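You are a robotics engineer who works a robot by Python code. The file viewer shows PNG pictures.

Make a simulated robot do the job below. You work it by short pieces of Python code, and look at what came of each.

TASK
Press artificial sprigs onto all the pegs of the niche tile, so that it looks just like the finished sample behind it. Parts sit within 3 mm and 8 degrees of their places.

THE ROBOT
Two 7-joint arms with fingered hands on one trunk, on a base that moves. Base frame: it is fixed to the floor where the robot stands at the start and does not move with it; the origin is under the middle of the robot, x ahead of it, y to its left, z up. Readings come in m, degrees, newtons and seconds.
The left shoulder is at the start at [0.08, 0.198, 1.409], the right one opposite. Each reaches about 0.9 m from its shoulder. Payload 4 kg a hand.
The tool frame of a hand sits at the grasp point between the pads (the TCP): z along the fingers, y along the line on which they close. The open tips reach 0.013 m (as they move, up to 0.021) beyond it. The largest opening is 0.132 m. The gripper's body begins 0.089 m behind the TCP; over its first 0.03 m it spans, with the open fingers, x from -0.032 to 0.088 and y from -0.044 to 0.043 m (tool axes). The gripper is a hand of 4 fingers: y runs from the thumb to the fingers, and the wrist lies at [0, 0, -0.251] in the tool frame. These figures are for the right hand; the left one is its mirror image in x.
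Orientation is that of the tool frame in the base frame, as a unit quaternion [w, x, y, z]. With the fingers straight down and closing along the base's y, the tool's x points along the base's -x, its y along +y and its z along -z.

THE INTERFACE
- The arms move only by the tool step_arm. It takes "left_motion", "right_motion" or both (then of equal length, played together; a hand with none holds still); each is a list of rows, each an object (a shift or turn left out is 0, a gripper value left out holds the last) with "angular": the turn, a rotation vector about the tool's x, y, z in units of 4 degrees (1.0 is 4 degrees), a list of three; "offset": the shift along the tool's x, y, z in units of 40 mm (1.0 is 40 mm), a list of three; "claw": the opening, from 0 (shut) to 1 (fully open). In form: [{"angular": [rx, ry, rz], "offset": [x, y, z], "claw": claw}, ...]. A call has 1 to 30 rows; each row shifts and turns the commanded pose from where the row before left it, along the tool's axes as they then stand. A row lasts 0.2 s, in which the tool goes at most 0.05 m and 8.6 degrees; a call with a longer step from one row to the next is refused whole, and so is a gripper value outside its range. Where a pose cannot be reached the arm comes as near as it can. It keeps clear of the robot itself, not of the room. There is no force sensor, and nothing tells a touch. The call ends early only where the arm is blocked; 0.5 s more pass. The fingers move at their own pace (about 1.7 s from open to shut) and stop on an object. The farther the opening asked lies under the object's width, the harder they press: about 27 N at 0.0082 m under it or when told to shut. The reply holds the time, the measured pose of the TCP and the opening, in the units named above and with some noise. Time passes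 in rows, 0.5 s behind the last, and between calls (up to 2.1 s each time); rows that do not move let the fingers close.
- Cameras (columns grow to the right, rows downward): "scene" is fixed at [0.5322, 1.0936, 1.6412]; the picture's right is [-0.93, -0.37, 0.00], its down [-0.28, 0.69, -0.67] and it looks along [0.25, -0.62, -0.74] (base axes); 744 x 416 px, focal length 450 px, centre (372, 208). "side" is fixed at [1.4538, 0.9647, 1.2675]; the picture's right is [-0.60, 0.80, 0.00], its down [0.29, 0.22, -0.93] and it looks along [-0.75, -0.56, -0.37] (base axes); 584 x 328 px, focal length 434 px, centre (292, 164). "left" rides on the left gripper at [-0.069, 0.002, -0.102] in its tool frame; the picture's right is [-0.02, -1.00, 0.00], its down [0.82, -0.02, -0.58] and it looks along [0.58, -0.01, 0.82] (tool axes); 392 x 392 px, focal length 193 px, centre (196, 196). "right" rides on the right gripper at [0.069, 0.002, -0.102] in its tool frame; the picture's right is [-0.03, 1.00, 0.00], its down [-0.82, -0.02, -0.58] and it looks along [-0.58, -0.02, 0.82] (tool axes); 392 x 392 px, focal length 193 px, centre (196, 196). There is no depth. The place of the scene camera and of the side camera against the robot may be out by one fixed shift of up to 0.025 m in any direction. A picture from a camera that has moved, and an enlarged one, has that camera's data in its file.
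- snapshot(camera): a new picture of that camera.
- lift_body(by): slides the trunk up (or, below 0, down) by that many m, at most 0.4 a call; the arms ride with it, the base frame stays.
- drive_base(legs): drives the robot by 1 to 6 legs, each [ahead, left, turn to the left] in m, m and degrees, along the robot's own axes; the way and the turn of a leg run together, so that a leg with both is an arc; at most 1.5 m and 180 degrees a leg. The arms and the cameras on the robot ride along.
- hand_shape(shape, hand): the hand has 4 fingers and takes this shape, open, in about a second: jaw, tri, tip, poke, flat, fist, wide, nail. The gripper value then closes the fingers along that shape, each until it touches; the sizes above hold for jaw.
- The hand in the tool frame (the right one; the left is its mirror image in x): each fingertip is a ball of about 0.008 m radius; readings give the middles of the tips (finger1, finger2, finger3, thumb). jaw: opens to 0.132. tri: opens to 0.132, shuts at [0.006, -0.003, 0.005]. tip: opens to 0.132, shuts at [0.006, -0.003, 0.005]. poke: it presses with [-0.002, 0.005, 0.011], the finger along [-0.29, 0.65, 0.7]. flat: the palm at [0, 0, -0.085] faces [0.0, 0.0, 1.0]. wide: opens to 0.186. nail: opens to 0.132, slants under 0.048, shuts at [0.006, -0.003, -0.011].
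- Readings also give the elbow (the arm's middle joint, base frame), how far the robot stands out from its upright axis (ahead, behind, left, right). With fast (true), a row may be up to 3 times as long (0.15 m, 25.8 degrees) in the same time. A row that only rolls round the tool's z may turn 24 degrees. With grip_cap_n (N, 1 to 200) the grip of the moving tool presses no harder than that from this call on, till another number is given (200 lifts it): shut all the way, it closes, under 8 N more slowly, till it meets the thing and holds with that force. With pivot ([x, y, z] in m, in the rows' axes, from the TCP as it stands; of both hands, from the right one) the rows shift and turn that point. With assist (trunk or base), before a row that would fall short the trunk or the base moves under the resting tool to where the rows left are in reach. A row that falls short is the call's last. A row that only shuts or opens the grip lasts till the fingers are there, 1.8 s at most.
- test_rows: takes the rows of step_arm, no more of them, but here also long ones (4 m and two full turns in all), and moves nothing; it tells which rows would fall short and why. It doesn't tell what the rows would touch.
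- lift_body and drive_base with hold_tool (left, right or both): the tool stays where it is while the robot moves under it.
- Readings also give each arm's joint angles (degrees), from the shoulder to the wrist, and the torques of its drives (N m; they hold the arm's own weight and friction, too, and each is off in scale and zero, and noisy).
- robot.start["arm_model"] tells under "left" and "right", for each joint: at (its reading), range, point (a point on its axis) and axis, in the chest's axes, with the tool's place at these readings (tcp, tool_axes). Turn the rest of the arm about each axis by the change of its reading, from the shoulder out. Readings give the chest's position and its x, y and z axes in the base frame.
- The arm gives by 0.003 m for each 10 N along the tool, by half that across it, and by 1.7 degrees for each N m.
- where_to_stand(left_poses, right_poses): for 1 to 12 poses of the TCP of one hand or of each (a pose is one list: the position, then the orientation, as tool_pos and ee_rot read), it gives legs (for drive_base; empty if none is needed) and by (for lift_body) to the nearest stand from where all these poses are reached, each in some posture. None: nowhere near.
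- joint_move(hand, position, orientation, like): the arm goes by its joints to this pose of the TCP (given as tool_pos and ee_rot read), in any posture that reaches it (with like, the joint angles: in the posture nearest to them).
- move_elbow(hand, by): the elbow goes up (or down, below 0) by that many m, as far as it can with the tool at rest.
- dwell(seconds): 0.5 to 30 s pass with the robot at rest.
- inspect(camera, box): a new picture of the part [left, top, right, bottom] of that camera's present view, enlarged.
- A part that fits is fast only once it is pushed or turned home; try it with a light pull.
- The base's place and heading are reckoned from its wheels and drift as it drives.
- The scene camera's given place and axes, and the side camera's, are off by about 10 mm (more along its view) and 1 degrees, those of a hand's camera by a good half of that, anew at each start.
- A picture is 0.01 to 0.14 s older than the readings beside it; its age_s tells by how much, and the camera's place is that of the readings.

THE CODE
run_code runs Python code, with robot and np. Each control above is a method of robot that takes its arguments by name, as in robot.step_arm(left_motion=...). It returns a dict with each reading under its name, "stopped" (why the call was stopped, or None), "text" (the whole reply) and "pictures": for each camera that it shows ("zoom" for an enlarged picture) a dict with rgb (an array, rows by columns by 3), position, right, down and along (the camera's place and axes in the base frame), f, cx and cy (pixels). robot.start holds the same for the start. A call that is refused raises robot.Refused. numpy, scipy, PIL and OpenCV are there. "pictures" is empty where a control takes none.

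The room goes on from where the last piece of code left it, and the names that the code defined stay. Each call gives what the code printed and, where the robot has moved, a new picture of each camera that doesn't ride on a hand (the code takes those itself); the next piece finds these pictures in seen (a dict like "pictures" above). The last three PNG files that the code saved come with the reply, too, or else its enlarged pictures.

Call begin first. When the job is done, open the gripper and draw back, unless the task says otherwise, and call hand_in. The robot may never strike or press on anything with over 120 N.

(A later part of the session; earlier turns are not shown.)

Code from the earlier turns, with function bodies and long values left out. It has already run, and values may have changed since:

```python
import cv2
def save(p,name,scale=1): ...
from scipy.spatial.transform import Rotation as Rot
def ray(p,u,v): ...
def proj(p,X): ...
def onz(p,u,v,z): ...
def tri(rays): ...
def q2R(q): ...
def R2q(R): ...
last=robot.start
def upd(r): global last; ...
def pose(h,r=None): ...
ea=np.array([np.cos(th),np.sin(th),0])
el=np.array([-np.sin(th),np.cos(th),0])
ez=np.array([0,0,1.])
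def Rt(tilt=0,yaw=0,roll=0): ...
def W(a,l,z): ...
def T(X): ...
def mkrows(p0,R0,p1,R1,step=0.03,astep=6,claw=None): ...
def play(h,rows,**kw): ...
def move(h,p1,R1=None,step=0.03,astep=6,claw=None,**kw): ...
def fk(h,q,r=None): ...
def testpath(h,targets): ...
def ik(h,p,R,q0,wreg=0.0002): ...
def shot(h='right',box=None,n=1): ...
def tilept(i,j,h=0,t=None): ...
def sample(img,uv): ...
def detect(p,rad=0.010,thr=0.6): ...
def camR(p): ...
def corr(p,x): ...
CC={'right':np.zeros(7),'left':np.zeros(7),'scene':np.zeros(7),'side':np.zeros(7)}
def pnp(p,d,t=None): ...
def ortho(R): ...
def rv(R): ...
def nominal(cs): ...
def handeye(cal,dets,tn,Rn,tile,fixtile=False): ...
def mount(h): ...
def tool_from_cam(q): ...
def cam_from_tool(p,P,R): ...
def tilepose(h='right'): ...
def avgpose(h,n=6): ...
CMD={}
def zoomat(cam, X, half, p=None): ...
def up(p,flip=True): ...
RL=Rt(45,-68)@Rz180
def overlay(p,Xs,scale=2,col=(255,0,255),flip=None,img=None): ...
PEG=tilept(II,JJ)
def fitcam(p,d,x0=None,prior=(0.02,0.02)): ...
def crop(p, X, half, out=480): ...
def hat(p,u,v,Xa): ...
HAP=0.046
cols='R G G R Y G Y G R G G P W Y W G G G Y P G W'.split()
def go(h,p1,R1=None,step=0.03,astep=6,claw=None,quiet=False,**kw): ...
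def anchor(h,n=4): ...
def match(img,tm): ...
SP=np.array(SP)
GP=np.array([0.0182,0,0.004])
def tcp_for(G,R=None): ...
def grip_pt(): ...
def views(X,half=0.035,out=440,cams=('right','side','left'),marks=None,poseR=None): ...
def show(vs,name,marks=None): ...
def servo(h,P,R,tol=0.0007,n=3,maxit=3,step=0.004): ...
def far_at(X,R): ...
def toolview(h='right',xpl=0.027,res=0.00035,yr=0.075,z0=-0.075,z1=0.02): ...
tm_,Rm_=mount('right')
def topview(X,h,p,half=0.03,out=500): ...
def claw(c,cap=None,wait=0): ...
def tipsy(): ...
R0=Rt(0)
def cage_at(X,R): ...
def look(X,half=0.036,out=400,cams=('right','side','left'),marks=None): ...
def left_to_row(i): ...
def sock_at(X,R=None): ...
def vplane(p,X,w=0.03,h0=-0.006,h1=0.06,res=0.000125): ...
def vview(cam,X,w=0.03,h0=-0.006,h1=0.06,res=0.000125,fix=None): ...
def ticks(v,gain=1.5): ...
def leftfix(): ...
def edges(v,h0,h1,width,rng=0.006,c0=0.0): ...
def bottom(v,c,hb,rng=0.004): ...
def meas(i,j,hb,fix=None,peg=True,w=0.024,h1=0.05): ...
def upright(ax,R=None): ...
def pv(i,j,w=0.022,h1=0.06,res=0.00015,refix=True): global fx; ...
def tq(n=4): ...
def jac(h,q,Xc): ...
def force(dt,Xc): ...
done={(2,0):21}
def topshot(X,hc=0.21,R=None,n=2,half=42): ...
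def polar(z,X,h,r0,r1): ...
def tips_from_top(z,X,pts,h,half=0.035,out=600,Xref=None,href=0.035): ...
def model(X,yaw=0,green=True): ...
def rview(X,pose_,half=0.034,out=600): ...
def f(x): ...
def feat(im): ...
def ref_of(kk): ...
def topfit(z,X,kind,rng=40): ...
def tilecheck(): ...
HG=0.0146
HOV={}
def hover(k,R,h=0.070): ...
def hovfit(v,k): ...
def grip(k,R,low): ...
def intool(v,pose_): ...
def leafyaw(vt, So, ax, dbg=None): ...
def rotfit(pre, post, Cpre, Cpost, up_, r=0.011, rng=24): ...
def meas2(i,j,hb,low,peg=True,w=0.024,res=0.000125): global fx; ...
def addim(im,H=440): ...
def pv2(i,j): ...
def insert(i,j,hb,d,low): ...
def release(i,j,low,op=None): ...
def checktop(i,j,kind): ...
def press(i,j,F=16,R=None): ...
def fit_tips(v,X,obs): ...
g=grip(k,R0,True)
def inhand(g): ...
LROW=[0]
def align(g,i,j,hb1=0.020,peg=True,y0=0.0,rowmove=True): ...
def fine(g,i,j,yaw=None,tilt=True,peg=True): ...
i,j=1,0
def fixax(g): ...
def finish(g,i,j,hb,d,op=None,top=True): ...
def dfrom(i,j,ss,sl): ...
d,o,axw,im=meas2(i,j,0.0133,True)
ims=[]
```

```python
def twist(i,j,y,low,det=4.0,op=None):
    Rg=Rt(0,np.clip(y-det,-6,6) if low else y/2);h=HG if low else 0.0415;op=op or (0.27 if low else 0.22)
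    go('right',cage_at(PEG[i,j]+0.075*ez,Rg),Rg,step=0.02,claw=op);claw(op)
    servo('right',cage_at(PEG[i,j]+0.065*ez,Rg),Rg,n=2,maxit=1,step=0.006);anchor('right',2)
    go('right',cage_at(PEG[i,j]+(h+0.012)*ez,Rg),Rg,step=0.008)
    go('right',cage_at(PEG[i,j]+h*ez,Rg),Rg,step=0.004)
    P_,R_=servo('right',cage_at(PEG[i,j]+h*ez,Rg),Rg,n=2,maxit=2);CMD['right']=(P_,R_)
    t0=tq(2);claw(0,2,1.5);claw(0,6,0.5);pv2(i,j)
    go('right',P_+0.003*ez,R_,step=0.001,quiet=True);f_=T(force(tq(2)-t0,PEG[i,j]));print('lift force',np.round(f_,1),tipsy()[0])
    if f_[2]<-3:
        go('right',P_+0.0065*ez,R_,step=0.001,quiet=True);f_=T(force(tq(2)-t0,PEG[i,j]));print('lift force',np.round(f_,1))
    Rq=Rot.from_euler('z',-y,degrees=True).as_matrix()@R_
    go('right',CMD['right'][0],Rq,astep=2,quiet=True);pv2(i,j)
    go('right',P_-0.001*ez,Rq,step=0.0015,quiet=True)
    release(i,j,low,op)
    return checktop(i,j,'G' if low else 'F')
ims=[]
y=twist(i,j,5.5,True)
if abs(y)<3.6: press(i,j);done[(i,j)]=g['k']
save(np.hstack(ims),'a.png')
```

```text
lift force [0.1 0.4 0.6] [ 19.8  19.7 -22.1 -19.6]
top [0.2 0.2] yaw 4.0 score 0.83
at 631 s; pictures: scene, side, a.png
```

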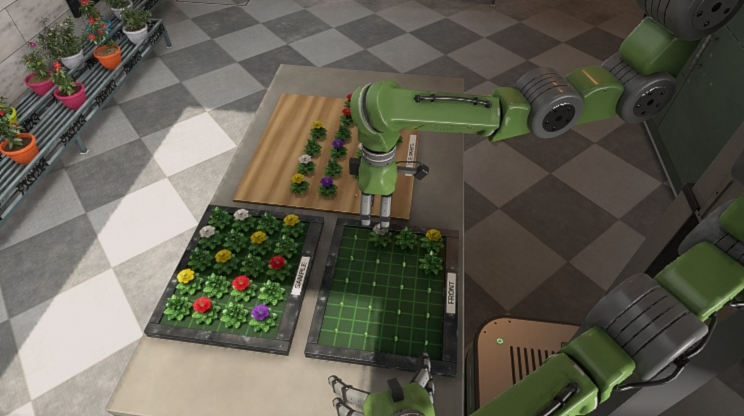

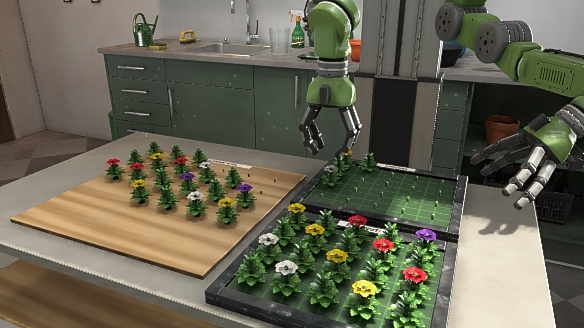

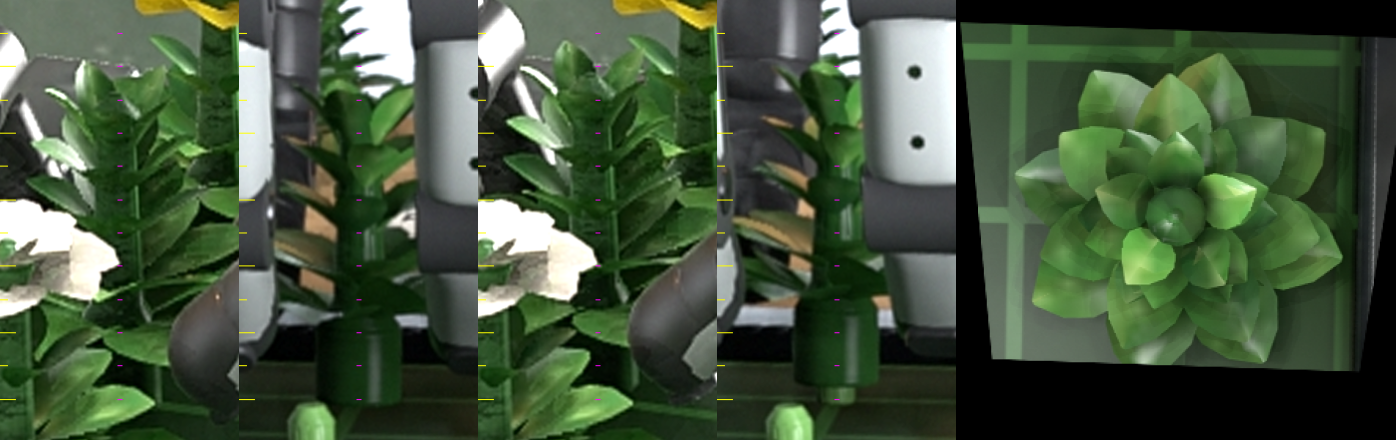

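```python
ims=[]
press(i,j);done[(i,j)]=g['k'];pv2(i,j)
def align(g,i,j,hb1=0.020,peg=True,rowmove=True):
    if rowmove and LROW[0]!=i: left_to_row(i);LROW[0]=i
    low=g['low'];So=g['So'];pre_t,post_t,Pg=inhand(g);up_=g['R'].T@ez
    def ly(So,ax):
        l=[x for x in leafyaw(post_t,So,ax) if 140<x[0]<235];return (float(np.mean([x[2] for x in l])) if l else None),[(float(x[0]),float(x[2])) for x in l]
    y1,l1=ly(np.array([0,0,So[2]]),np.array([0,0,-1.]));y1=y1 or 0
    Rp=Rt(0,-y1)
    go('right',PEG[i,j]+0.072*ez-Rp@So,Rp,step=0.025,quiet=True);anchor('right',1)
    go('right',PEG[i,j]+hb1*ez-Rp@So,Rp,step=0.008)
    d,o,axw,im=meas2(i,j,hb1,low,peg=peg);addim(im)
    P_,R_=avgpose('right',3);CMD['right']=(P_,R_)
    bb=o[:,2];hb=bb.mean() if abs(bb[0]-bb[1])<0.001 else bb[np.argmin(abs(bb-hb1))]
    g['So2']=R_.T@(PEG[i,j]+d+hb*ez-P_);g['ax']=R_.T@axw;fixax(g)
    y2,l2=ly(g['So2'],g['ax']);hy=np.degrees(np.arctan2(*T(-R_[:,0])[1::-1]))
    g['dyaw']=-(y2+hy) if y2 is not None else 0
    print('So',np.round(g['So2']*1000,1),'was',np.round(So*1000,1),'leaf',l1,l2,'hand yaw',round(hy,1),'dyaw',round(g['dyaw'],1))
    return g
LROW[0]=1
def pick(k,R=None,top=False):
    R=R0 if R is None else R;low=cols[k]=='G'
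    if top:
        zt=topshot(SP[k],0.185);r_=topfit(zt,SP[k],'G' if low else 'F');print('top',np.round(T(r_[0]-SP[k])*1000,1),r_[1:3]);SP[k]=r_[0]-0.0005*ea
    for it in range(2):
        v=hover(k,R)
        if top and not low and 'F' not in HOV: HOV['F']=feat(v['rgb'])
        X,sc=hovfit(v,k);print('hover',np.round(T(X-SP[k])*1000,1),round(float(sc),2));e=np.linalg.norm(X-SP[k])
        if sc<0.45: addim(v['rgb']);raise RuntimeError('poor hover match')
        SP[k]=X
        if e<0.003: break
    g=grip(k,R,low);addim(np.hstack([overlay(v,[SP[k]+HAP*ez],1),g['pre']['rgb'],g['post']['rgb']]),300)
    return g
ims=[]
print(testpath('right',[(SP[8]+0.185*ez-R0@tm_,R0)]))
g=pick(8,top=True);save(ims[0],'a.png');ims=[]
i,j=0,2
align(g,i,j);save(np.hstack(ims),'b.png',1.3)
```

```text
press [(56.9, 2.2), (57.1, 9.6), (57.0, 15.3), (56.9, 20.6)] [-4.7 -1.5 20.6]
every row is in reach
right fingertips at the last pose, as now bent (base frame): [[0.9, 0.244, 0.942], [0.936, 0.25, 0.943], [0.938, 0.24, 0.944], [0.902, 0.234, 0.943]]
go err [-0.8758  3.8518 -0.1035] 0.24707081320028373
top [ 1.4 -3.4  0. ] (np.float64(0.5), np.float32(0.8164495))
hover [ 0. -0.  0.] 1.0
grip 8 R [ 0.1 -0.4 42.2] [ 6.8  5.6 -7.  -3.9] [ 6.8  5.6 -7.  -3.9]
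meas d [0.8 0.7] bottom [18.9 19.5] tilt [0.6 0.7] peg [ 0.25 -0.15] scores [[31, 32, 22, 15], [28, 10, 13, 37]]
tilt in world [0.6 0.7]
So [-0.8  0.7 47.6] was [-0.   0.5 46.2] leaf [(184.5, -21.0), (229.0, -22.1)] [(142.0, -19.6), (186.5, -19.0), (229.5, -21.6)] hand yaw 21.7 dyaw -1.6
at 678 s; pictures: scene, side, a.png, b.png
```

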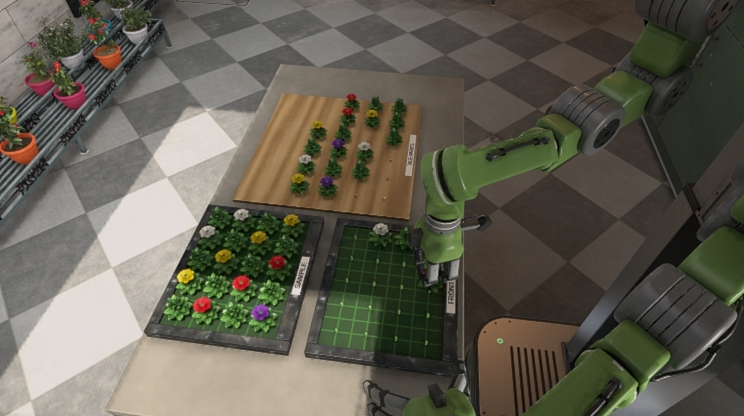

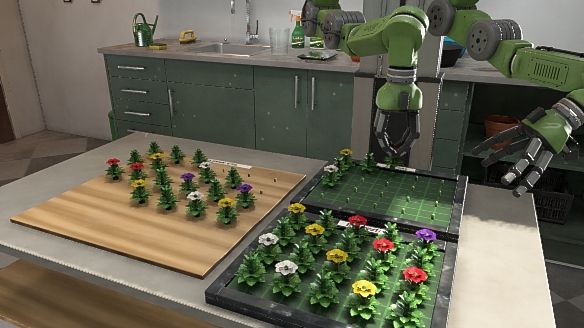

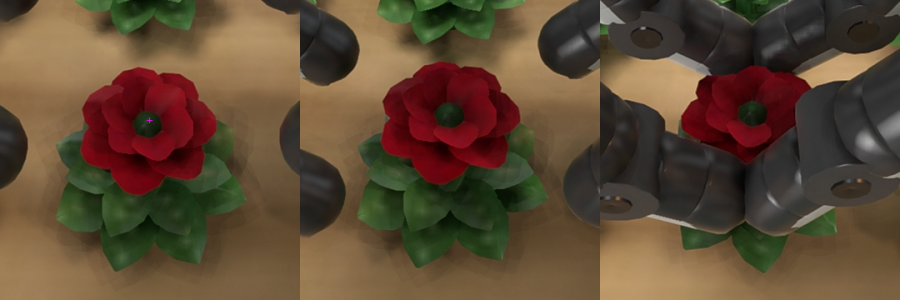

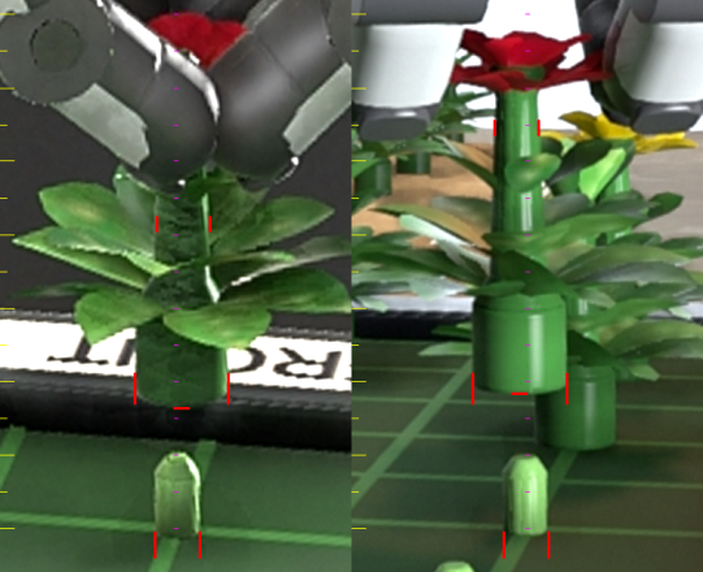

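```python
ims=[]
hb,d=fine(g,i,j,yaw=g['dyaw'])
finish(g,i,j,hb,d)
save(np.hstack(ims),'a.png')
```

```text
meas d [-1.5 -0.7] bottom [12.8 14.5] tilt [1.1 1.4] peg [ 0.2  -0.15] scores [[33, 32, 34, 14], [12, 12, 29, 19]]
meas d [-0.2 -0.4] bottom [12.8 14.3] tilt [0.9 1.2] peg [ 0.25 -0.2 ] scores [[38, 33, 35, 15], [15, 11, 28, 24]]
insert [[-0.4, -0.2, -0.1], [-0.1, -0.0, 0.0], [-1.7, -0.9, 3.2]] [ 6.8  5.6 -7.  -3.9]
top [0.8 0.4] yaw -1.0 score 0.79
press [(57.9, 0.4), (55.1, 5.0), (55.1, 11.8), (55.0, 17.1)] [-1.5 -0.7 17.1]
at 711 s; pictures: scene, side, a.png
```

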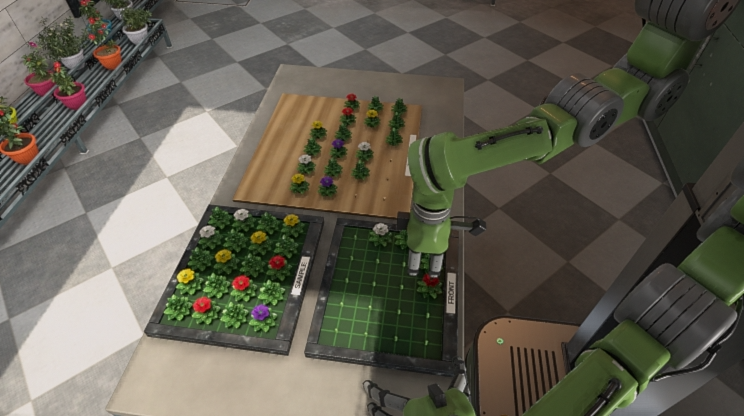

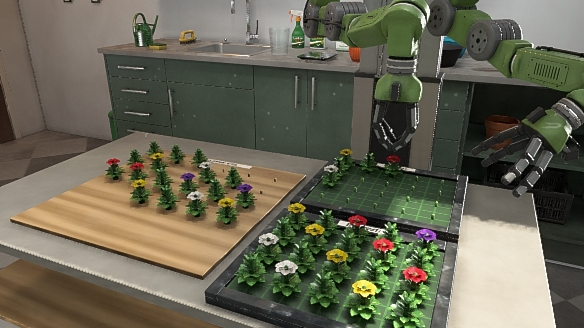

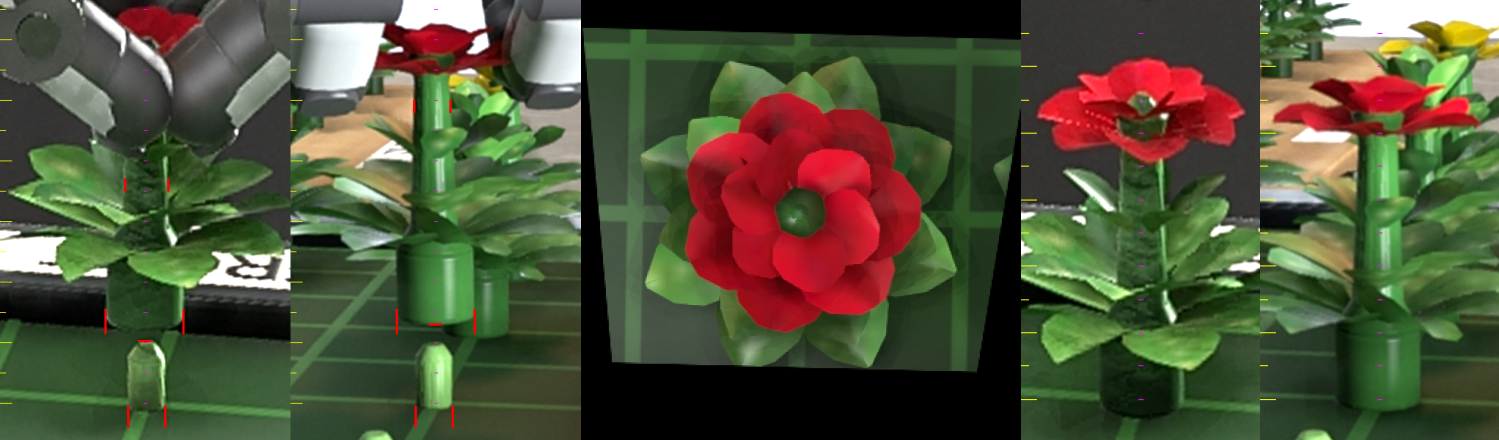

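```python
LPOS=[None]
def left_to(i,j):
    key=(i,j>=3)
    if LPOS[0]==key: return
    a=T(PEG[i,2])[0]
    anchor('left',1);go('left',W(a+0.018,0.71 if j>=3 else 0.665,0.928),RL,step=0.02);LPOS[0]=key
def unwrap_yaw(g):
    pre_t,post_t,Pg=inhand(g);up_=g['R'].T@ez
    C,a_,sc_=rotfit(pre_t,post_t,g['So']+0.045*up_,g['So']+0.045*up_,up_,r=0.009,rng=40);return a_,sc_
def align(g,i,j,hb1=0.020,peg=True):
    left_to(i,j)
    low=g['low'];So=g['So'];pre_t,post_t,Pg=inhand(g);up_=g['R'].T@ez
    y0=0
    if not low: y0,sc_=unwrap_yaw(g);print('petal turn',y0,round(float(sc_),2))
    def ly(So,ax):
        l=[(float(x[0]),float((x[2]-y0+22.5)%45-22.5+y0)) for x in leafyaw(post_t,So,ax) if 140<x[0]<235];return (float(np.mean([x[1] for x in l])) if l else None),np.round(l,1).tolist()
    y1,l1=ly(So,up_) if g.get('tilted') else ly(np.array([0,0,So[2]]),np.array([0,0,-1.]));y1=y0 if y1 is None else y1
    Rp=Rt(0,-y1)
    go('right',PEG[i,j]+0.072*ez-Rp@So,Rp,step=0.025,quiet=True);anchor('right',1)
    go('right',PEG[i,j]+hb1*ez-Rp@So,Rp,step=0.008)
    d,o,axw,im=meas2(i,j,hb1,low,peg=peg);addim(im)
    P_,R_=avgpose('right',3);CMD['right']=(P_,R_)
    bb=o[:,2];hb=bb.mean() if abs(bb[0]-bb[1])<0.001 else bb[np.argmin(abs(bb-hb1))]
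    g['So2']=R_.T@(PEG[i,j]+d+hb*ez-P_);g['ax']=R_.T@axw
    if low:
        ax=R_.T@axw;fixax(g);print('stem tilt',np.round(np.degrees(T(axw)[:2]),1))
    y2,l2=ly(g['So2'],g['ax']);hy=np.degrees(np.arctan2(*T(-R_[:,0])[1::-1]))
    g['dyaw']=-(y2+hy) if y2 is not None else 0
    g['ok']=np.linalg.norm((g['So2']-So)[:2])<0.0035 and o[:,4].min()>0.09 and np.degrees(np.arccos((R_@g['ax'])[2]))<4.5 and abs(g['dyaw'])<6
    print('So',np.round(g['So2']*1000,1),'was',np.round(So*1000,1),'leaf',l1,l2,'hand yaw',round(hy,1),'dyaw',round(g['dyaw'],1),'ok',g['ok'])
    return g
def cycle(k,i,j,R=None,top=True):
    global ims,g,hb,d
    ims=[];g=pick(k,R);first=ims[0];ims=[]
    try:
        align(g,i,j)
        if g['ok']:
            hb,d=fine(g,i,j,yaw=g['dyaw']);ims=ims[-1:]
            P_,R_=avgpose('right',2);dp=P_+R_@g['So2']-PEG[i,j];print('by readings',np.round(T(dp)*1000,1))
            if np.linalg.norm((dp-d)[:2])<0.0018 and abs(dp[2]-hb)<0.0025: finish(g,i,j,hb,d,top=top)
            else: print('vision and readings differ')
    finally:
        rest=np.hstack(ims) if ims else first
        f2=cv2.resize(first[:,600:],(440,440));save(np.hstack([f2,rest]) if ims else first,'a.png',0.85)
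cycle(16,0,3)
```

```text
hover [-0.7 -0.6  0. ] 0.94
grip 16 G [ 0.1 -0.2 14.6] [ 19.9  18.8 -19.6 -19.4] [ 19.9  18.8 -19.  -17.9]
no left fix 5 0
meas d [ 0.  -1.7] bottom [20.2 19.1] tilt [-0.6  6. ] peg [ 0.25 -1.4 ] scores [[19, 32, 34, 6], [25, 24, 11, 8]]
tilt in world [-3.3  5.2]
stem tilt [-0.6  6. ]
So [-1.1 -1.7 19.1] was [ 0.1  0.2 19.6] leaf [[164.0, 2.4], [207.5, 2.0]] [[162.0, 0.4], [206.5, 1.0]] hand yaw -2.3 dyaw 1.6 ok False
at 741 s; pictures: scene, side, a.png
```

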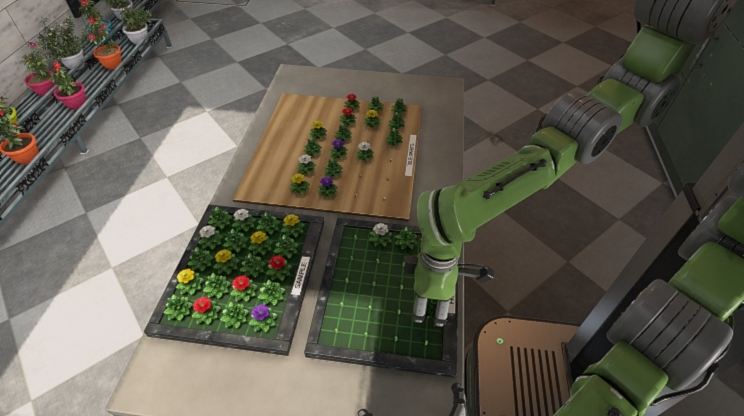

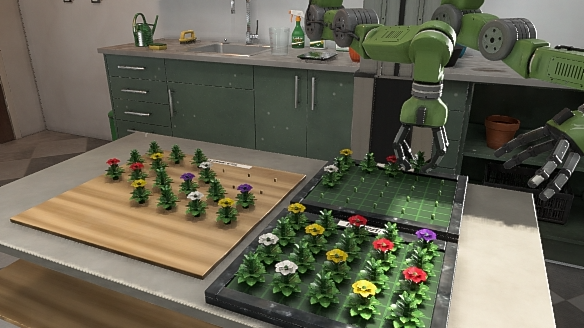

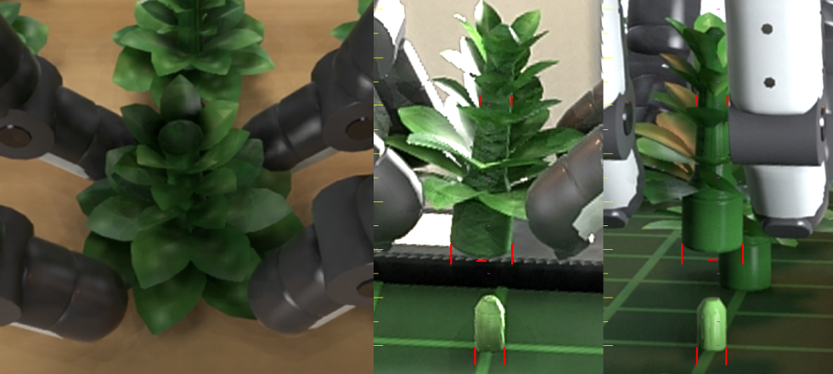

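```python
P_,R_=CMD['right']
g['ax']=R_.T@W(0,np.sin(np.radians(3.5)),np.cos(np.radians(3.5)))
ims=[];hb,d=fine(g,0,3,yaw=0)
save(np.hstack(ims),'a.png',1.4)
```

```text
no left fix 4 0
meas d [ 0.8 -1.2] bottom [15.5 15.8] tilt [3.9 1.8] peg [ 0.25 -1.4 ] scores [[30, 33, 47, 12], [17, 22, 19, 6]]
no left fix 6 0
meas d [0.1 0.7] bottom [15.8 15.5] tilt [-1.8  3.8] peg [ 0.25 -1.3 ] scores [[29, 33, 45, 10], [15, 24, 22, 7]]
at 742 s; pictures: scene, side, a.png
```

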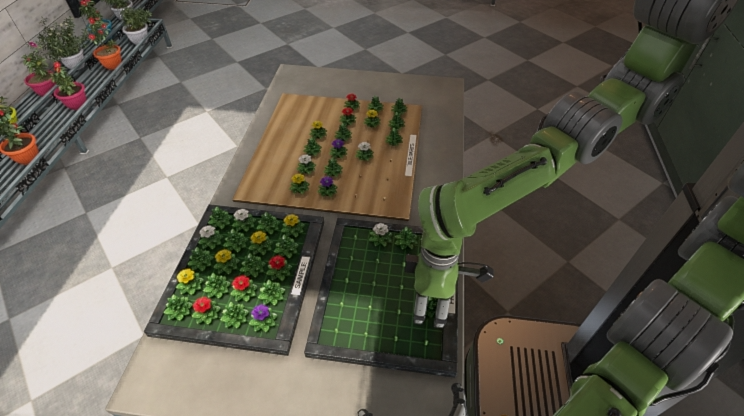

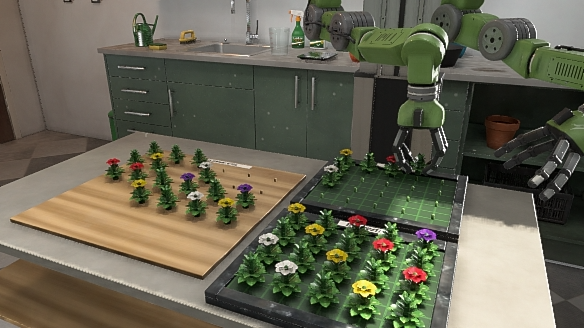

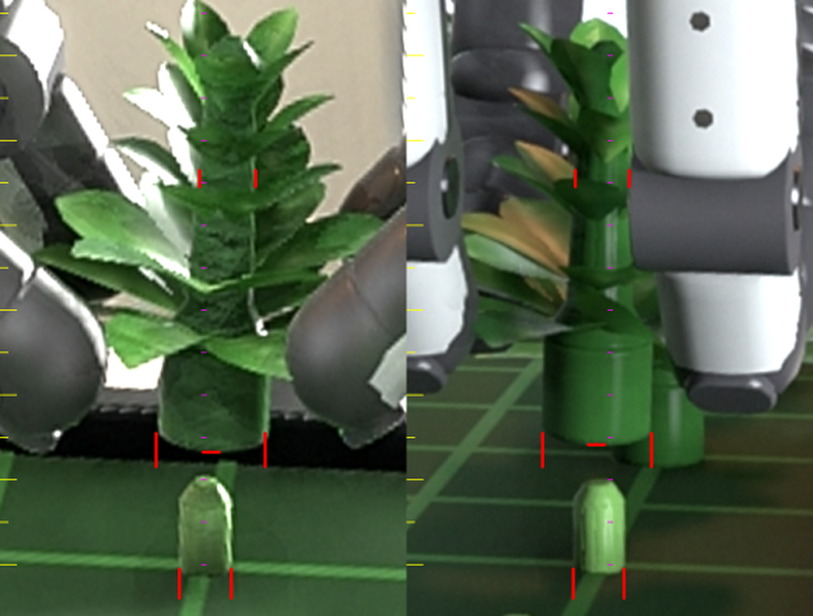

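```python
ims=[];i,j=0,3
finish(g,0,3,0.0156,dfrom(0,3,0.0009,-0.0001),op=0.245)
save(np.hstack(ims),'a.png')
```

```text
insert [[0.3, 0.5, 0.8], [-0.6, 2.9, 1.8], [-0.8, 3.2, 2.0]] [ 18.5  17.9 -16.6 -18. ]
top [0.8 0.2] yaw -17.5 score 0.58
at 756 s; pictures: scene, side, a.png
```

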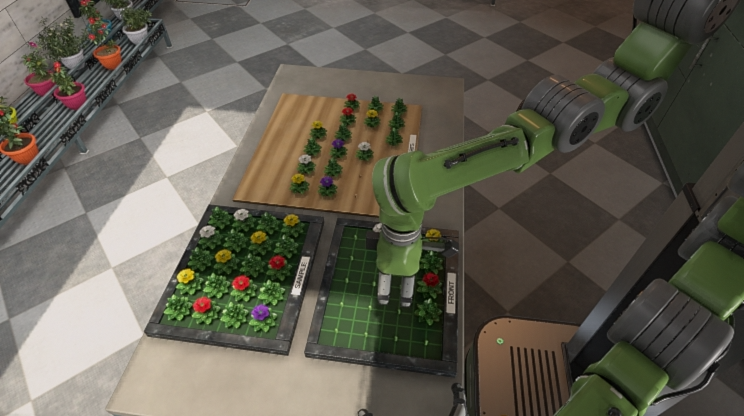

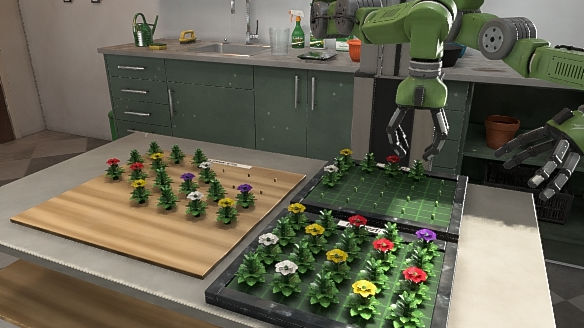

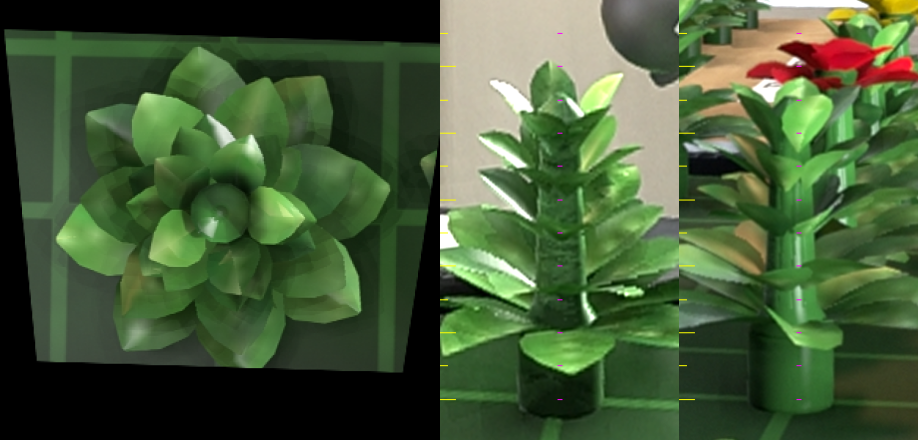

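```python
def twist2(i,j,y,kind,h=0.045,tilt=0,cap=2):
    Ra=Rt(tilt,y/2);Rb=Rt(tilt,-y/2);X=PEG[i,j]+h*ez;op=0.22 if kind=='G' else 0.28
    go('right',tcp_for(X+0.03*ez,Ra),Ra,step=0.02,claw=op,quiet=True);claw(op);anchor('right',1)
    go('right',tcp_for(X,Ra),Ra,step=0.005)
    P_,R_=servo('right',tcp_for(X,Ra),Ra,n=2,maxit=2);CMD['right']=(P_,R_)
    claw(0,cap,1.5);ty=tipsy()[0];v1=rview(X,(P_,R_),half=0.03,out=300)
    G=P_+R_@GP;Rq=Rot.from_euler('z',-y,degrees=True).as_matrix()@R_
    go('right',tcp_for(G,Rq),Rq,astep=2,quiet=True);v2=rview(X,CMD['right'],half=0.03,out=300)
    print('twist',ty,tipsy()[0]);addim(np.hstack([v1['rgb'],v2['rgb']]))
    claw(op,None,0.5);go('right',CMD['right'][0]+0.03*ez,step=0.006)
    return checktop(i,j,kind)
ims=[]
y=twist2(0,3,-17.5,'G')
save(np.hstack(ims),'a.png')
```

```text
twist [ 17.    5.5  -8.9 -15.3] [ 17.    5.5  -8.9 -15.3]
top [0.  0.2] yaw -7.5 score 0.61
at 774 s; pictures: scene, side, a.png
```

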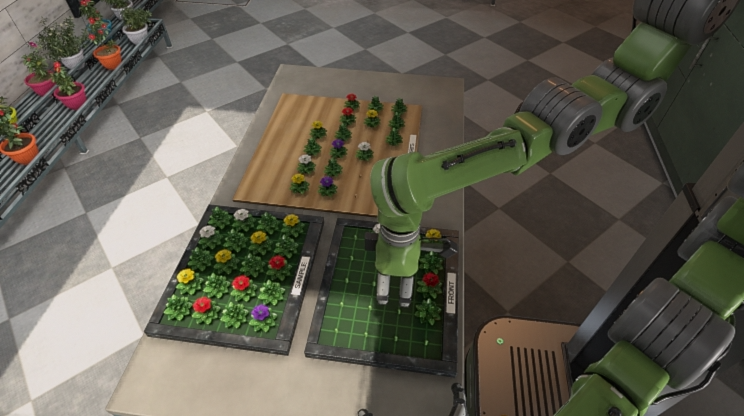

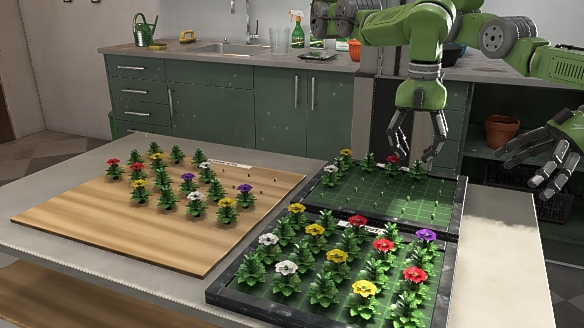

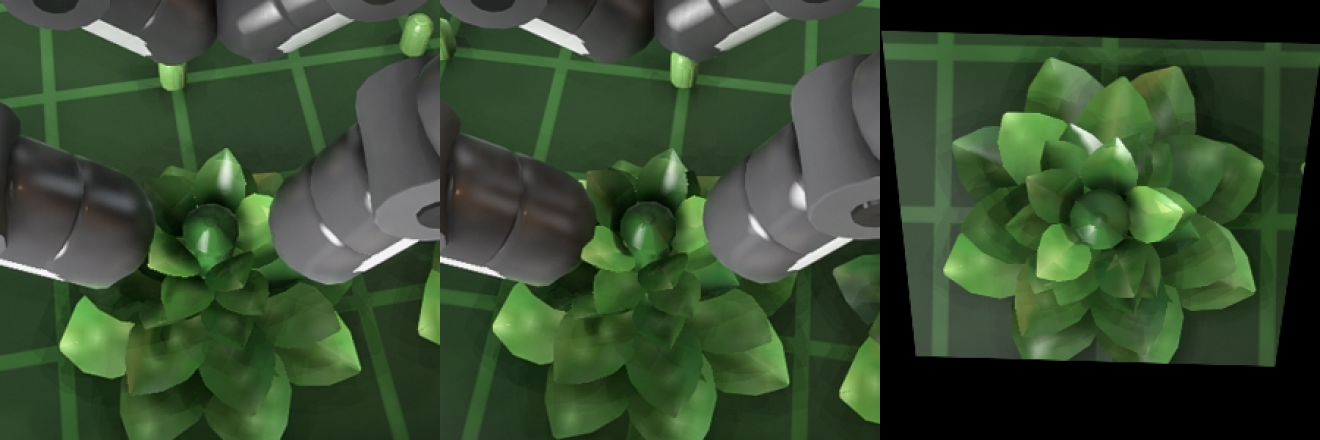

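```python
def untwist(i,j,y,kind,**kw):
    for it in range(4):
        if abs(y)<3.1: break
        y=twist2(i,j,y*1.25,kind,**kw);ims[:]=ims[:-2]+ims[-1:]
    return y
ims=[]
y=untwist(0,3,y,'G')
if abs(y)<3.6: press(0,3);done[(0,3)]=16
pv2(0,3);save(np.hstack(ims),'a.png',0.85)
print(tilecheck())
```

```text
twist [ 16.4   4.5  -7.7 -15.7] [ 16.4   4.5  -7.7 -14.3]
go err [ 3.165   2.1793 -0.1999] 0.17808448007507835
top [1.  0.8] yaw -7.0 score 0.62
twist [ 14.8   5.1  -8.3 -17.1] [ 14.    5.1  -8.3 -17.1]
top [1.  0.6] yaw -7.0 score 0.63
twist [ 16.6   5.1  -7.5 -17.5] [ 15.1   5.1  -7.5 -15.7]
go err [ 3.3856 -1.4829  1.9001] 0.21890335612213174
top [1.  1.2] yaw -7.5 score 0.63
twist [ 16.6   7.3  -8.1 -14.6] [ 16.6   7.3  -8.1 -14.6]
top [0.8 0.4] yaw -7.0 score 0.63
(36, array([-0.04,  0.15]), array([0.35, 0.25]))
at 840 s; pictures: scene, side, a.png
```

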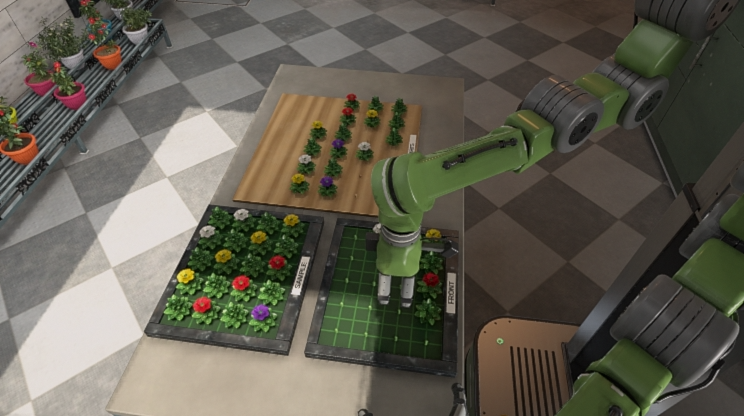

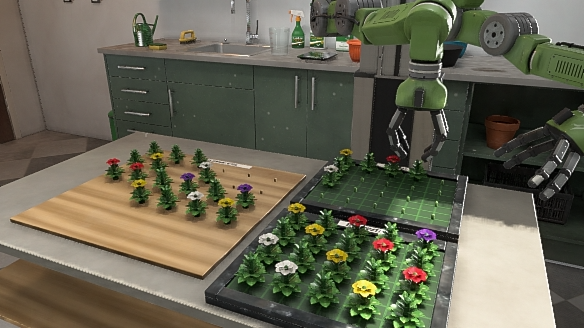

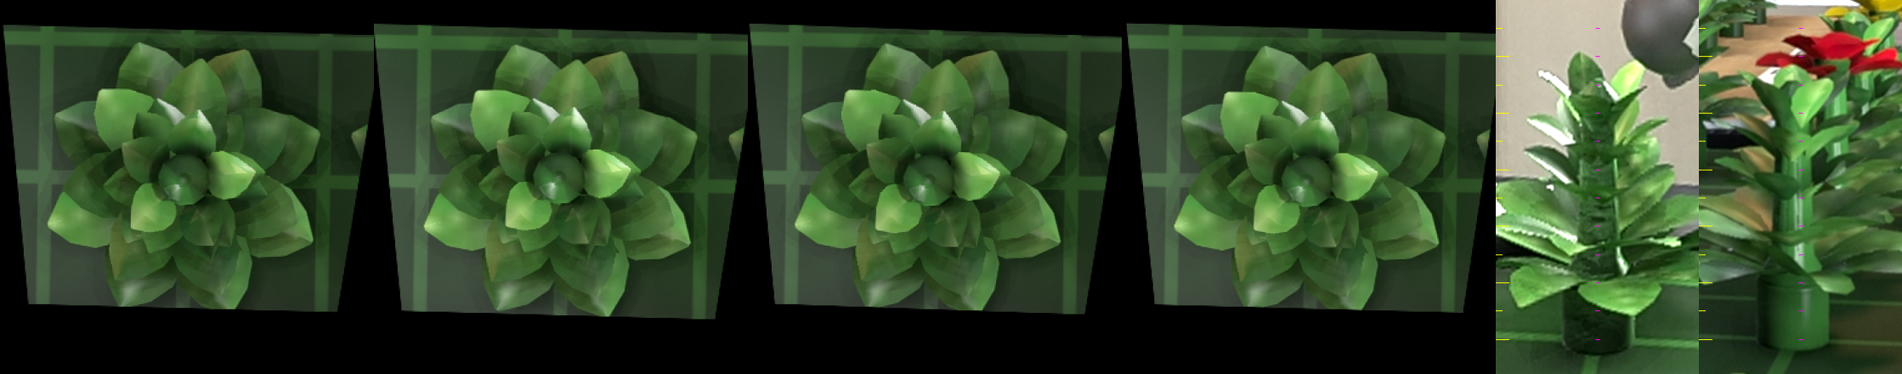

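```python
def toolshot(So,out=360):
    P_,R_=CMD['right'];return intool(rview(P_+R_@So+0.026*ez,(P_,R_),half=0.036,out=out),(P_,R_))
def polcorr(va,vb,Sa,Sb,h=0.019,t0=140,t1=220,r0=0.012,r1=0.026,rng=28):
    def pol(v,S,tt):
        Tt,Rr=np.meshgrid(np.radians(tt),np.arange(r0,r1,0.0002))
        X=S+np.stack([-Rr*np.cos(Tt),Rr*np.sin(Tt),-h+0*Rr],-1)
        return feat(sample(v['rgb'],proj(v,X)))
    A=pol(va,Sa,np.arange(t0,t1,0.5))[8:-8];Bm=pol(vb,Sb,np.arange(t0-rng,t1+rng,0.5))
    c=cv2.matchTemplate(Bm,A,cv2.TM_CCOEFF_NORMED);y,x=np.unravel_index(c.argmax(),c.shape)
    return x*0.5-rng,float(c[y,x])
def retwist(i,j,y,low=True,op=0.255,hy=None,shift=0):
    Rg=Rt(0,y/2 if hy is None else hy);h=0.0155;X=PEG[i,j]+shift*el
    go('right',cage_at(X+0.08*ez,Rg),Rg,step=0.02,claw=op,quiet=True);claw(op);anchor('right',1)
    go('right',cage_at(X+0.062*ez,Rg),Rg,step=0.008);t0=tq(2)
    P_,R_=servo('right',cage_at(X+0.058*ez,Rg),Rg,n=2,maxit=1);CMD['right']=(P_,R_)
    go('right',cage_at(X+0.03*ez,Rg),Rg,step=0.006)
    go('right',cage_at(X+h*ez,Rg),Rg,step=0.003)
    P_,R_=servo('right',cage_at(X+h*ez,Rg),Rg,n=2,maxit=2);CMD['right']=(P_,R_)
    print('force open',np.round(T(force(tq(2)-t0,X)),1));t0=tq(2)
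    S=R_.T@(PEG[i,j]-P_);v0=toolshot(S)
    claw(0,2,1.5);claw(0,7,0.5);print(tipsy()[0],polcorr(v0,toolshot(S),S,S))
    for dz in [0.003,0.005,0.0065,0.008]:
        go('right',P_+dz*ez,R_,step=0.001,quiet=True);f_=T(force(tq(2)-t0,X));z=(pose('right')[0]-P_)[2];print('pull',dz,np.round(f_,1),round(z*1000,1))
        if f_[2]>-2 and z>dz-0.0018: break
    go('right',P_+0.004*ez,R_,step=0.001,quiet=True)
    tot=0
    for it in range(3):
        v1=toolshot(S);dl,sc=polcorr(v0,v1,S,S);now=y+dl+tot;print('in hand',dl,round(sc,2),'heading',now,tipsy()[0])
        if abs(now)<1.5: break
        tot-=now;go('right',CMD['right'][0],Rot.from_euler('z',tot,degrees=True).as_matrix()@R_,astep=2,quiet=True)
    pv2(i,j)
    go('right',P_-0.0005*ez,step=0.0015,quiet=True);v1=toolshot(S);print('down',polcorr(v0,v1,S,S),np.round(T(force(tq(2)-t0,X)),1))
    addim(np.hstack([v0['rgb'],v1['rgb']]))
    release(i,j,True,op)
    return checktop(i,j,'G' if low else 'F')
ims=[]
y=retwist(0,3,-7.2)
save(np.hstack(ims),'a.png',0.85)
```

```text
force open [5.3 0.3 4.5]
[ 19.7  20.9 -19.1 -20.7] (np.float64(-1.0), 0.7102741599082947)
pull 0.003 [-0.9  1.1 -6.8] 0.4
pull 0.005 [-0.4  0.1 -7.8] 1.4
pull 0.0065 [-0.1  1.6 -9.4] 0.3
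pull 0.008 [  0.7   1.8 -10.4] 2.6
in hand -1.0 0.67 heading -8.2 [ 18.4  18.9 -18.  -18.6]
in hand -3.0 0.54 heading -2.0 [ 18.4  18.9 -18.  -18.1]
in hand -2.5 0.52 heading 0.5 [ 18.4  18.9 -18.  -18.1]
down (np.float64(-0.5), 0.5799412727355957) [-2.9 -0.6  3.2]
go err [-4.5649 -2.9322 -2.792 ] 1.0726391236218238
go err [-4.8848 -1.5851 -2.3999] 0.7329079952470597
top [-0.2  1. ] yaw 2.5 score 0.64
at 876 s; pictures: scene, side, a.png
```

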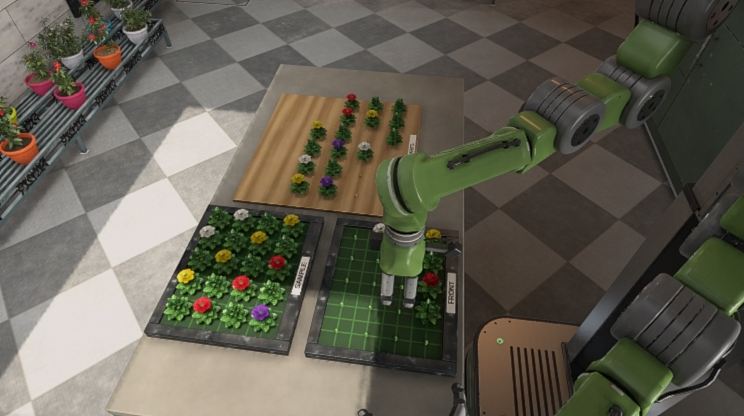

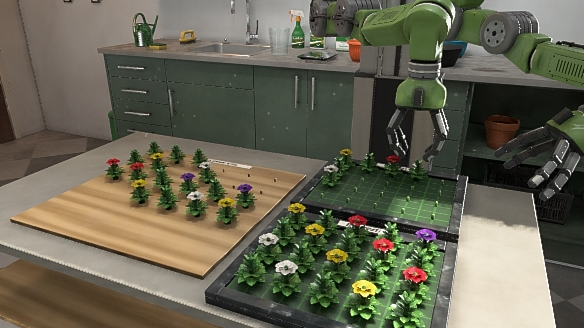

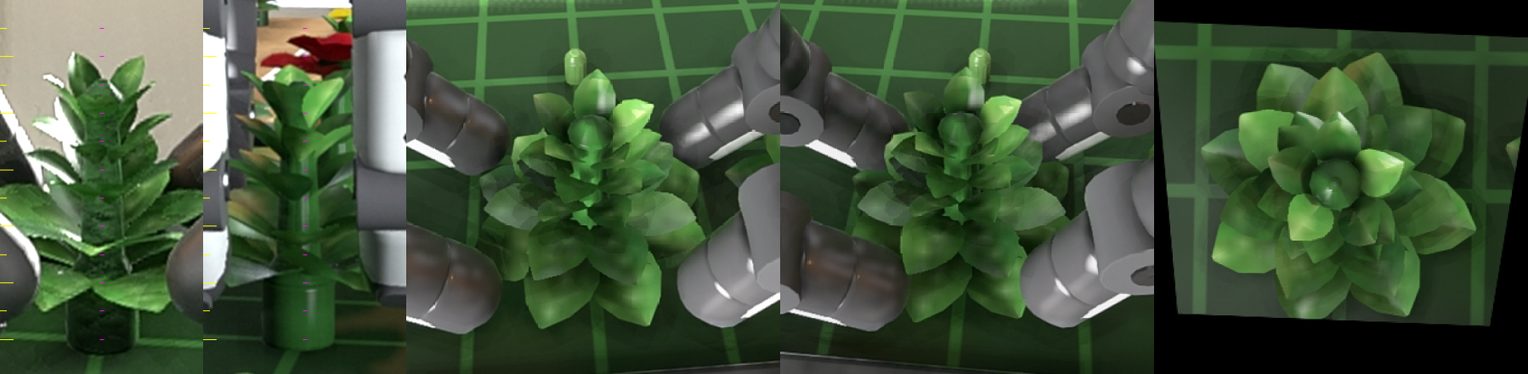

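```python
anchor('right',3);ims=[]
press(0,3);done[(0,3)]=16
checktop(0,3,'G');checktop(0,2,'F');pv2(0,2)
save(np.hstack(ims),'a.png',0.8);print(tilecheck())
go('right',W(0.72,0.36,1.0),R0,claw=1);claw(1)
sh=[]
for t,R in [((0.66,0.36,1.0),R0),((0.61,0.42,1.0),R0)]:
    print(testpath('right',[(W(*t),R)])[:100])
    try: go('right',W(*t),R,step=0.02)
    except RuntimeError as e: print(e)
    sh.append(corr(shot('right'),CC['right']));print(T(sh[-1]['position']))
save(np.hstack([s_['rgb'][:220] for s_ in sh]),'b.png',2)
go('right',W(0.76,0.36,1.0),R0)
```

```text
press [(55.9, 1.8), (55.8, 7.0), (55.1, 12.0), (54.9, 15.8), (54.7, 21.7)] [-2.9  0.2 21.7]
top [0.8 0.2] yaw 2.5 score 0.67
top [0.4 0.4] yaw -1.5 score 0.79
(34, array([-0.08,  0.1 ]), array([0.3, 0.2]))
every row is in reach
right fingertips at the last pose, as now bent (base frame): [[0.519, 0.576, 0
[0.5963 0.3605 1.0966]
every row is in reach
right fingertips at the last pose, as now bent (base frame): [[0.457, 0.622, 0
[0.5483 0.4209 1.0982]
at 908 s; pictures: scene, side, a.png, b.png
```

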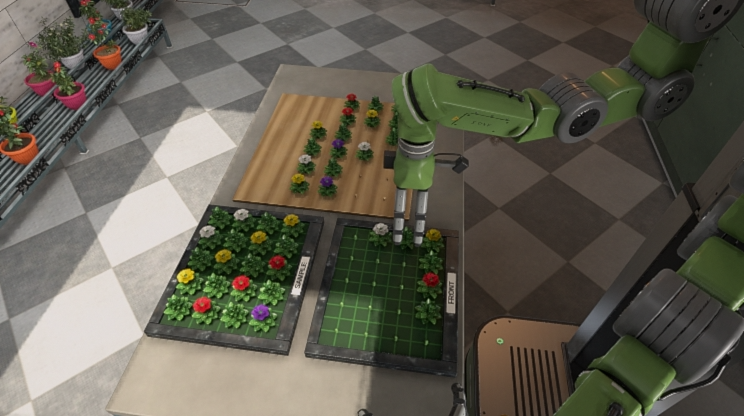

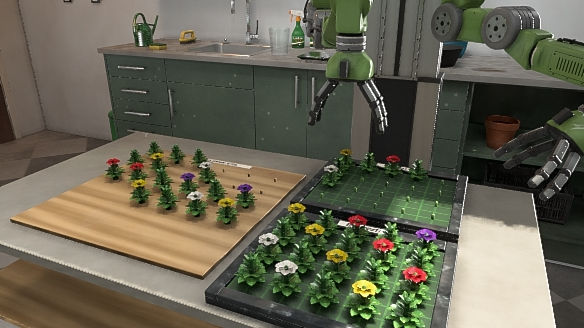

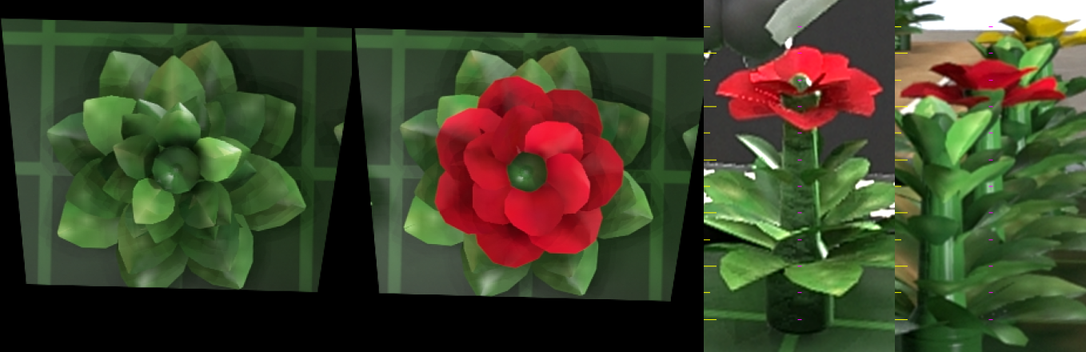

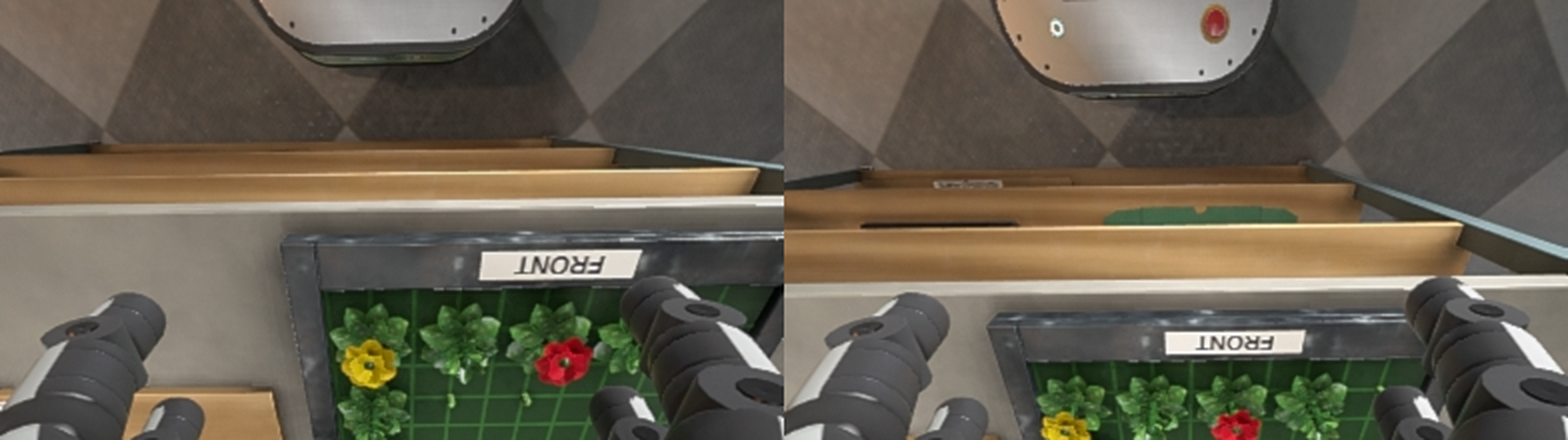

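```python
for nm,a,b in [('shelf low',(556,138),(1310,165)),('shelf mid',(614,149),(1356,183)),('shelf top',(757,168),(1463,223)),('base screw',(454,31),(1201,72)),('base screw2',(484,19),(1229,62)),('tile corner',(285,236),(990,315))]:
    X,e=tri([ray(sh[0],a[0]/2,a[1]/2),ray(sh[1],(b[0]-784)/2,b[1]/2)]);print(nm,T(X),np.round(e[0],4))
for z in(0.05,0.15,0.25):print(z,T(onz(sh[0],195,33,z)),T(onz(sh[1],(1150-784)/2,50,z)),T(onz(sh[0],195,70,z)))
print(T(onz(sh[0],195,100,0.857)),last['stands out'],T(last['chest position']))
```

```text
shelf low [0.6478 0.7338 0.0577] 0.0007
shelf mid [0.6535 0.7428 0.3185] 0.0003
shelf top [0.6509 0.7331 0.6469] 0.0012
base screw [0.4871 0.4679 0.2483] 0.0
base screw2 [0.476  0.5136 0.2573] 0.0004
tile corner [0.6498 0.2984 0.8648] 0.0006
0.05 [0.5116 0.3635 0.05  ] [0.5165 0.3689 0.05  ] [0.6404 0.3594 0.05  ]
0.15 [0.5197 0.3632 0.15  ] [0.5196 0.3738 0.15  ] [0.6362 0.3595 0.15  ]
0.25 [0.5277 0.3629 0.25  ] [0.5226 0.3788 0.25  ] [0.6319 0.3596 0.25  ]
[0.6347 0.3594 0.857 ] [0.532, 0.275, 0.565, 0.287] [0.2852 0.3651 1.3422]
at 908 s; pictures: none, as the robot has not moved
```

```python
anchor('right',2)
print(testpath('right',[(cage_at(SP[19]+0.105*ez,R0),R0),(cage_at(SP[19]+0.04*ez,R0),R0)])[:150])
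cycle(19,0,4)
```

```text
every row is in reach
right fingertips at the last pose, as now bent (base frame): [[0.842, 0.506, 0.902], [0.877, 0.515, 0.902], [0.913, 0.371, 0.901
hover [ 0.6 -1.6  0. ] 0.85
grip 19 P [-0.8  0.1 42.5] [ 6.8  5.7 -5.6 -4.3] [ 6.8  4.5 -5.6 -4.3]
petal turn -19.0 0.74
no left fix 5 0
meas d [-1.1 -1.7] bottom [20.3 21.2] tilt [-0.6  0.6] peg [ 0.25 -1.25] scores [[12, 32, 32, 15], [14, 15, 24, 15]]
So [-1.2 -0.8 46.6] was [-0.7 -0.1 46.5] leaf [[141.0, -20.6], [187.5, -18.0], [234.0, -17.1]] [[141.0, -20.6], [186.0, -19.5], [231.0, -20.1]] hand yaw 18.7 dyaw 1.3 ok True
no left fix 5 0
meas d [0.1 0.2] bottom [14.6 11.8] tilt [-0.3  0.1] peg [ 0.25 -1.25] scores [[32, 31, 28, 17], [15, 21, 22, 21]]
by readings [ 1.1  0.5 14.6]
insert [[-0.2, 0.0, -0.3], [0.0, 0.1, -0.2], [0.0, 0.1, 0.5]] [ 6.8  4.5 -6.1 -4.3]
top [0.2 0.4] yaw 1.5 score 0.67
press [(56.2, 2.5), (56.1, 9.4), (56.0, 14.4), (55.9, 20.2)] [-1.4 -3.1 20.2]
at 971 s; pictures: scene, side, a.png
```

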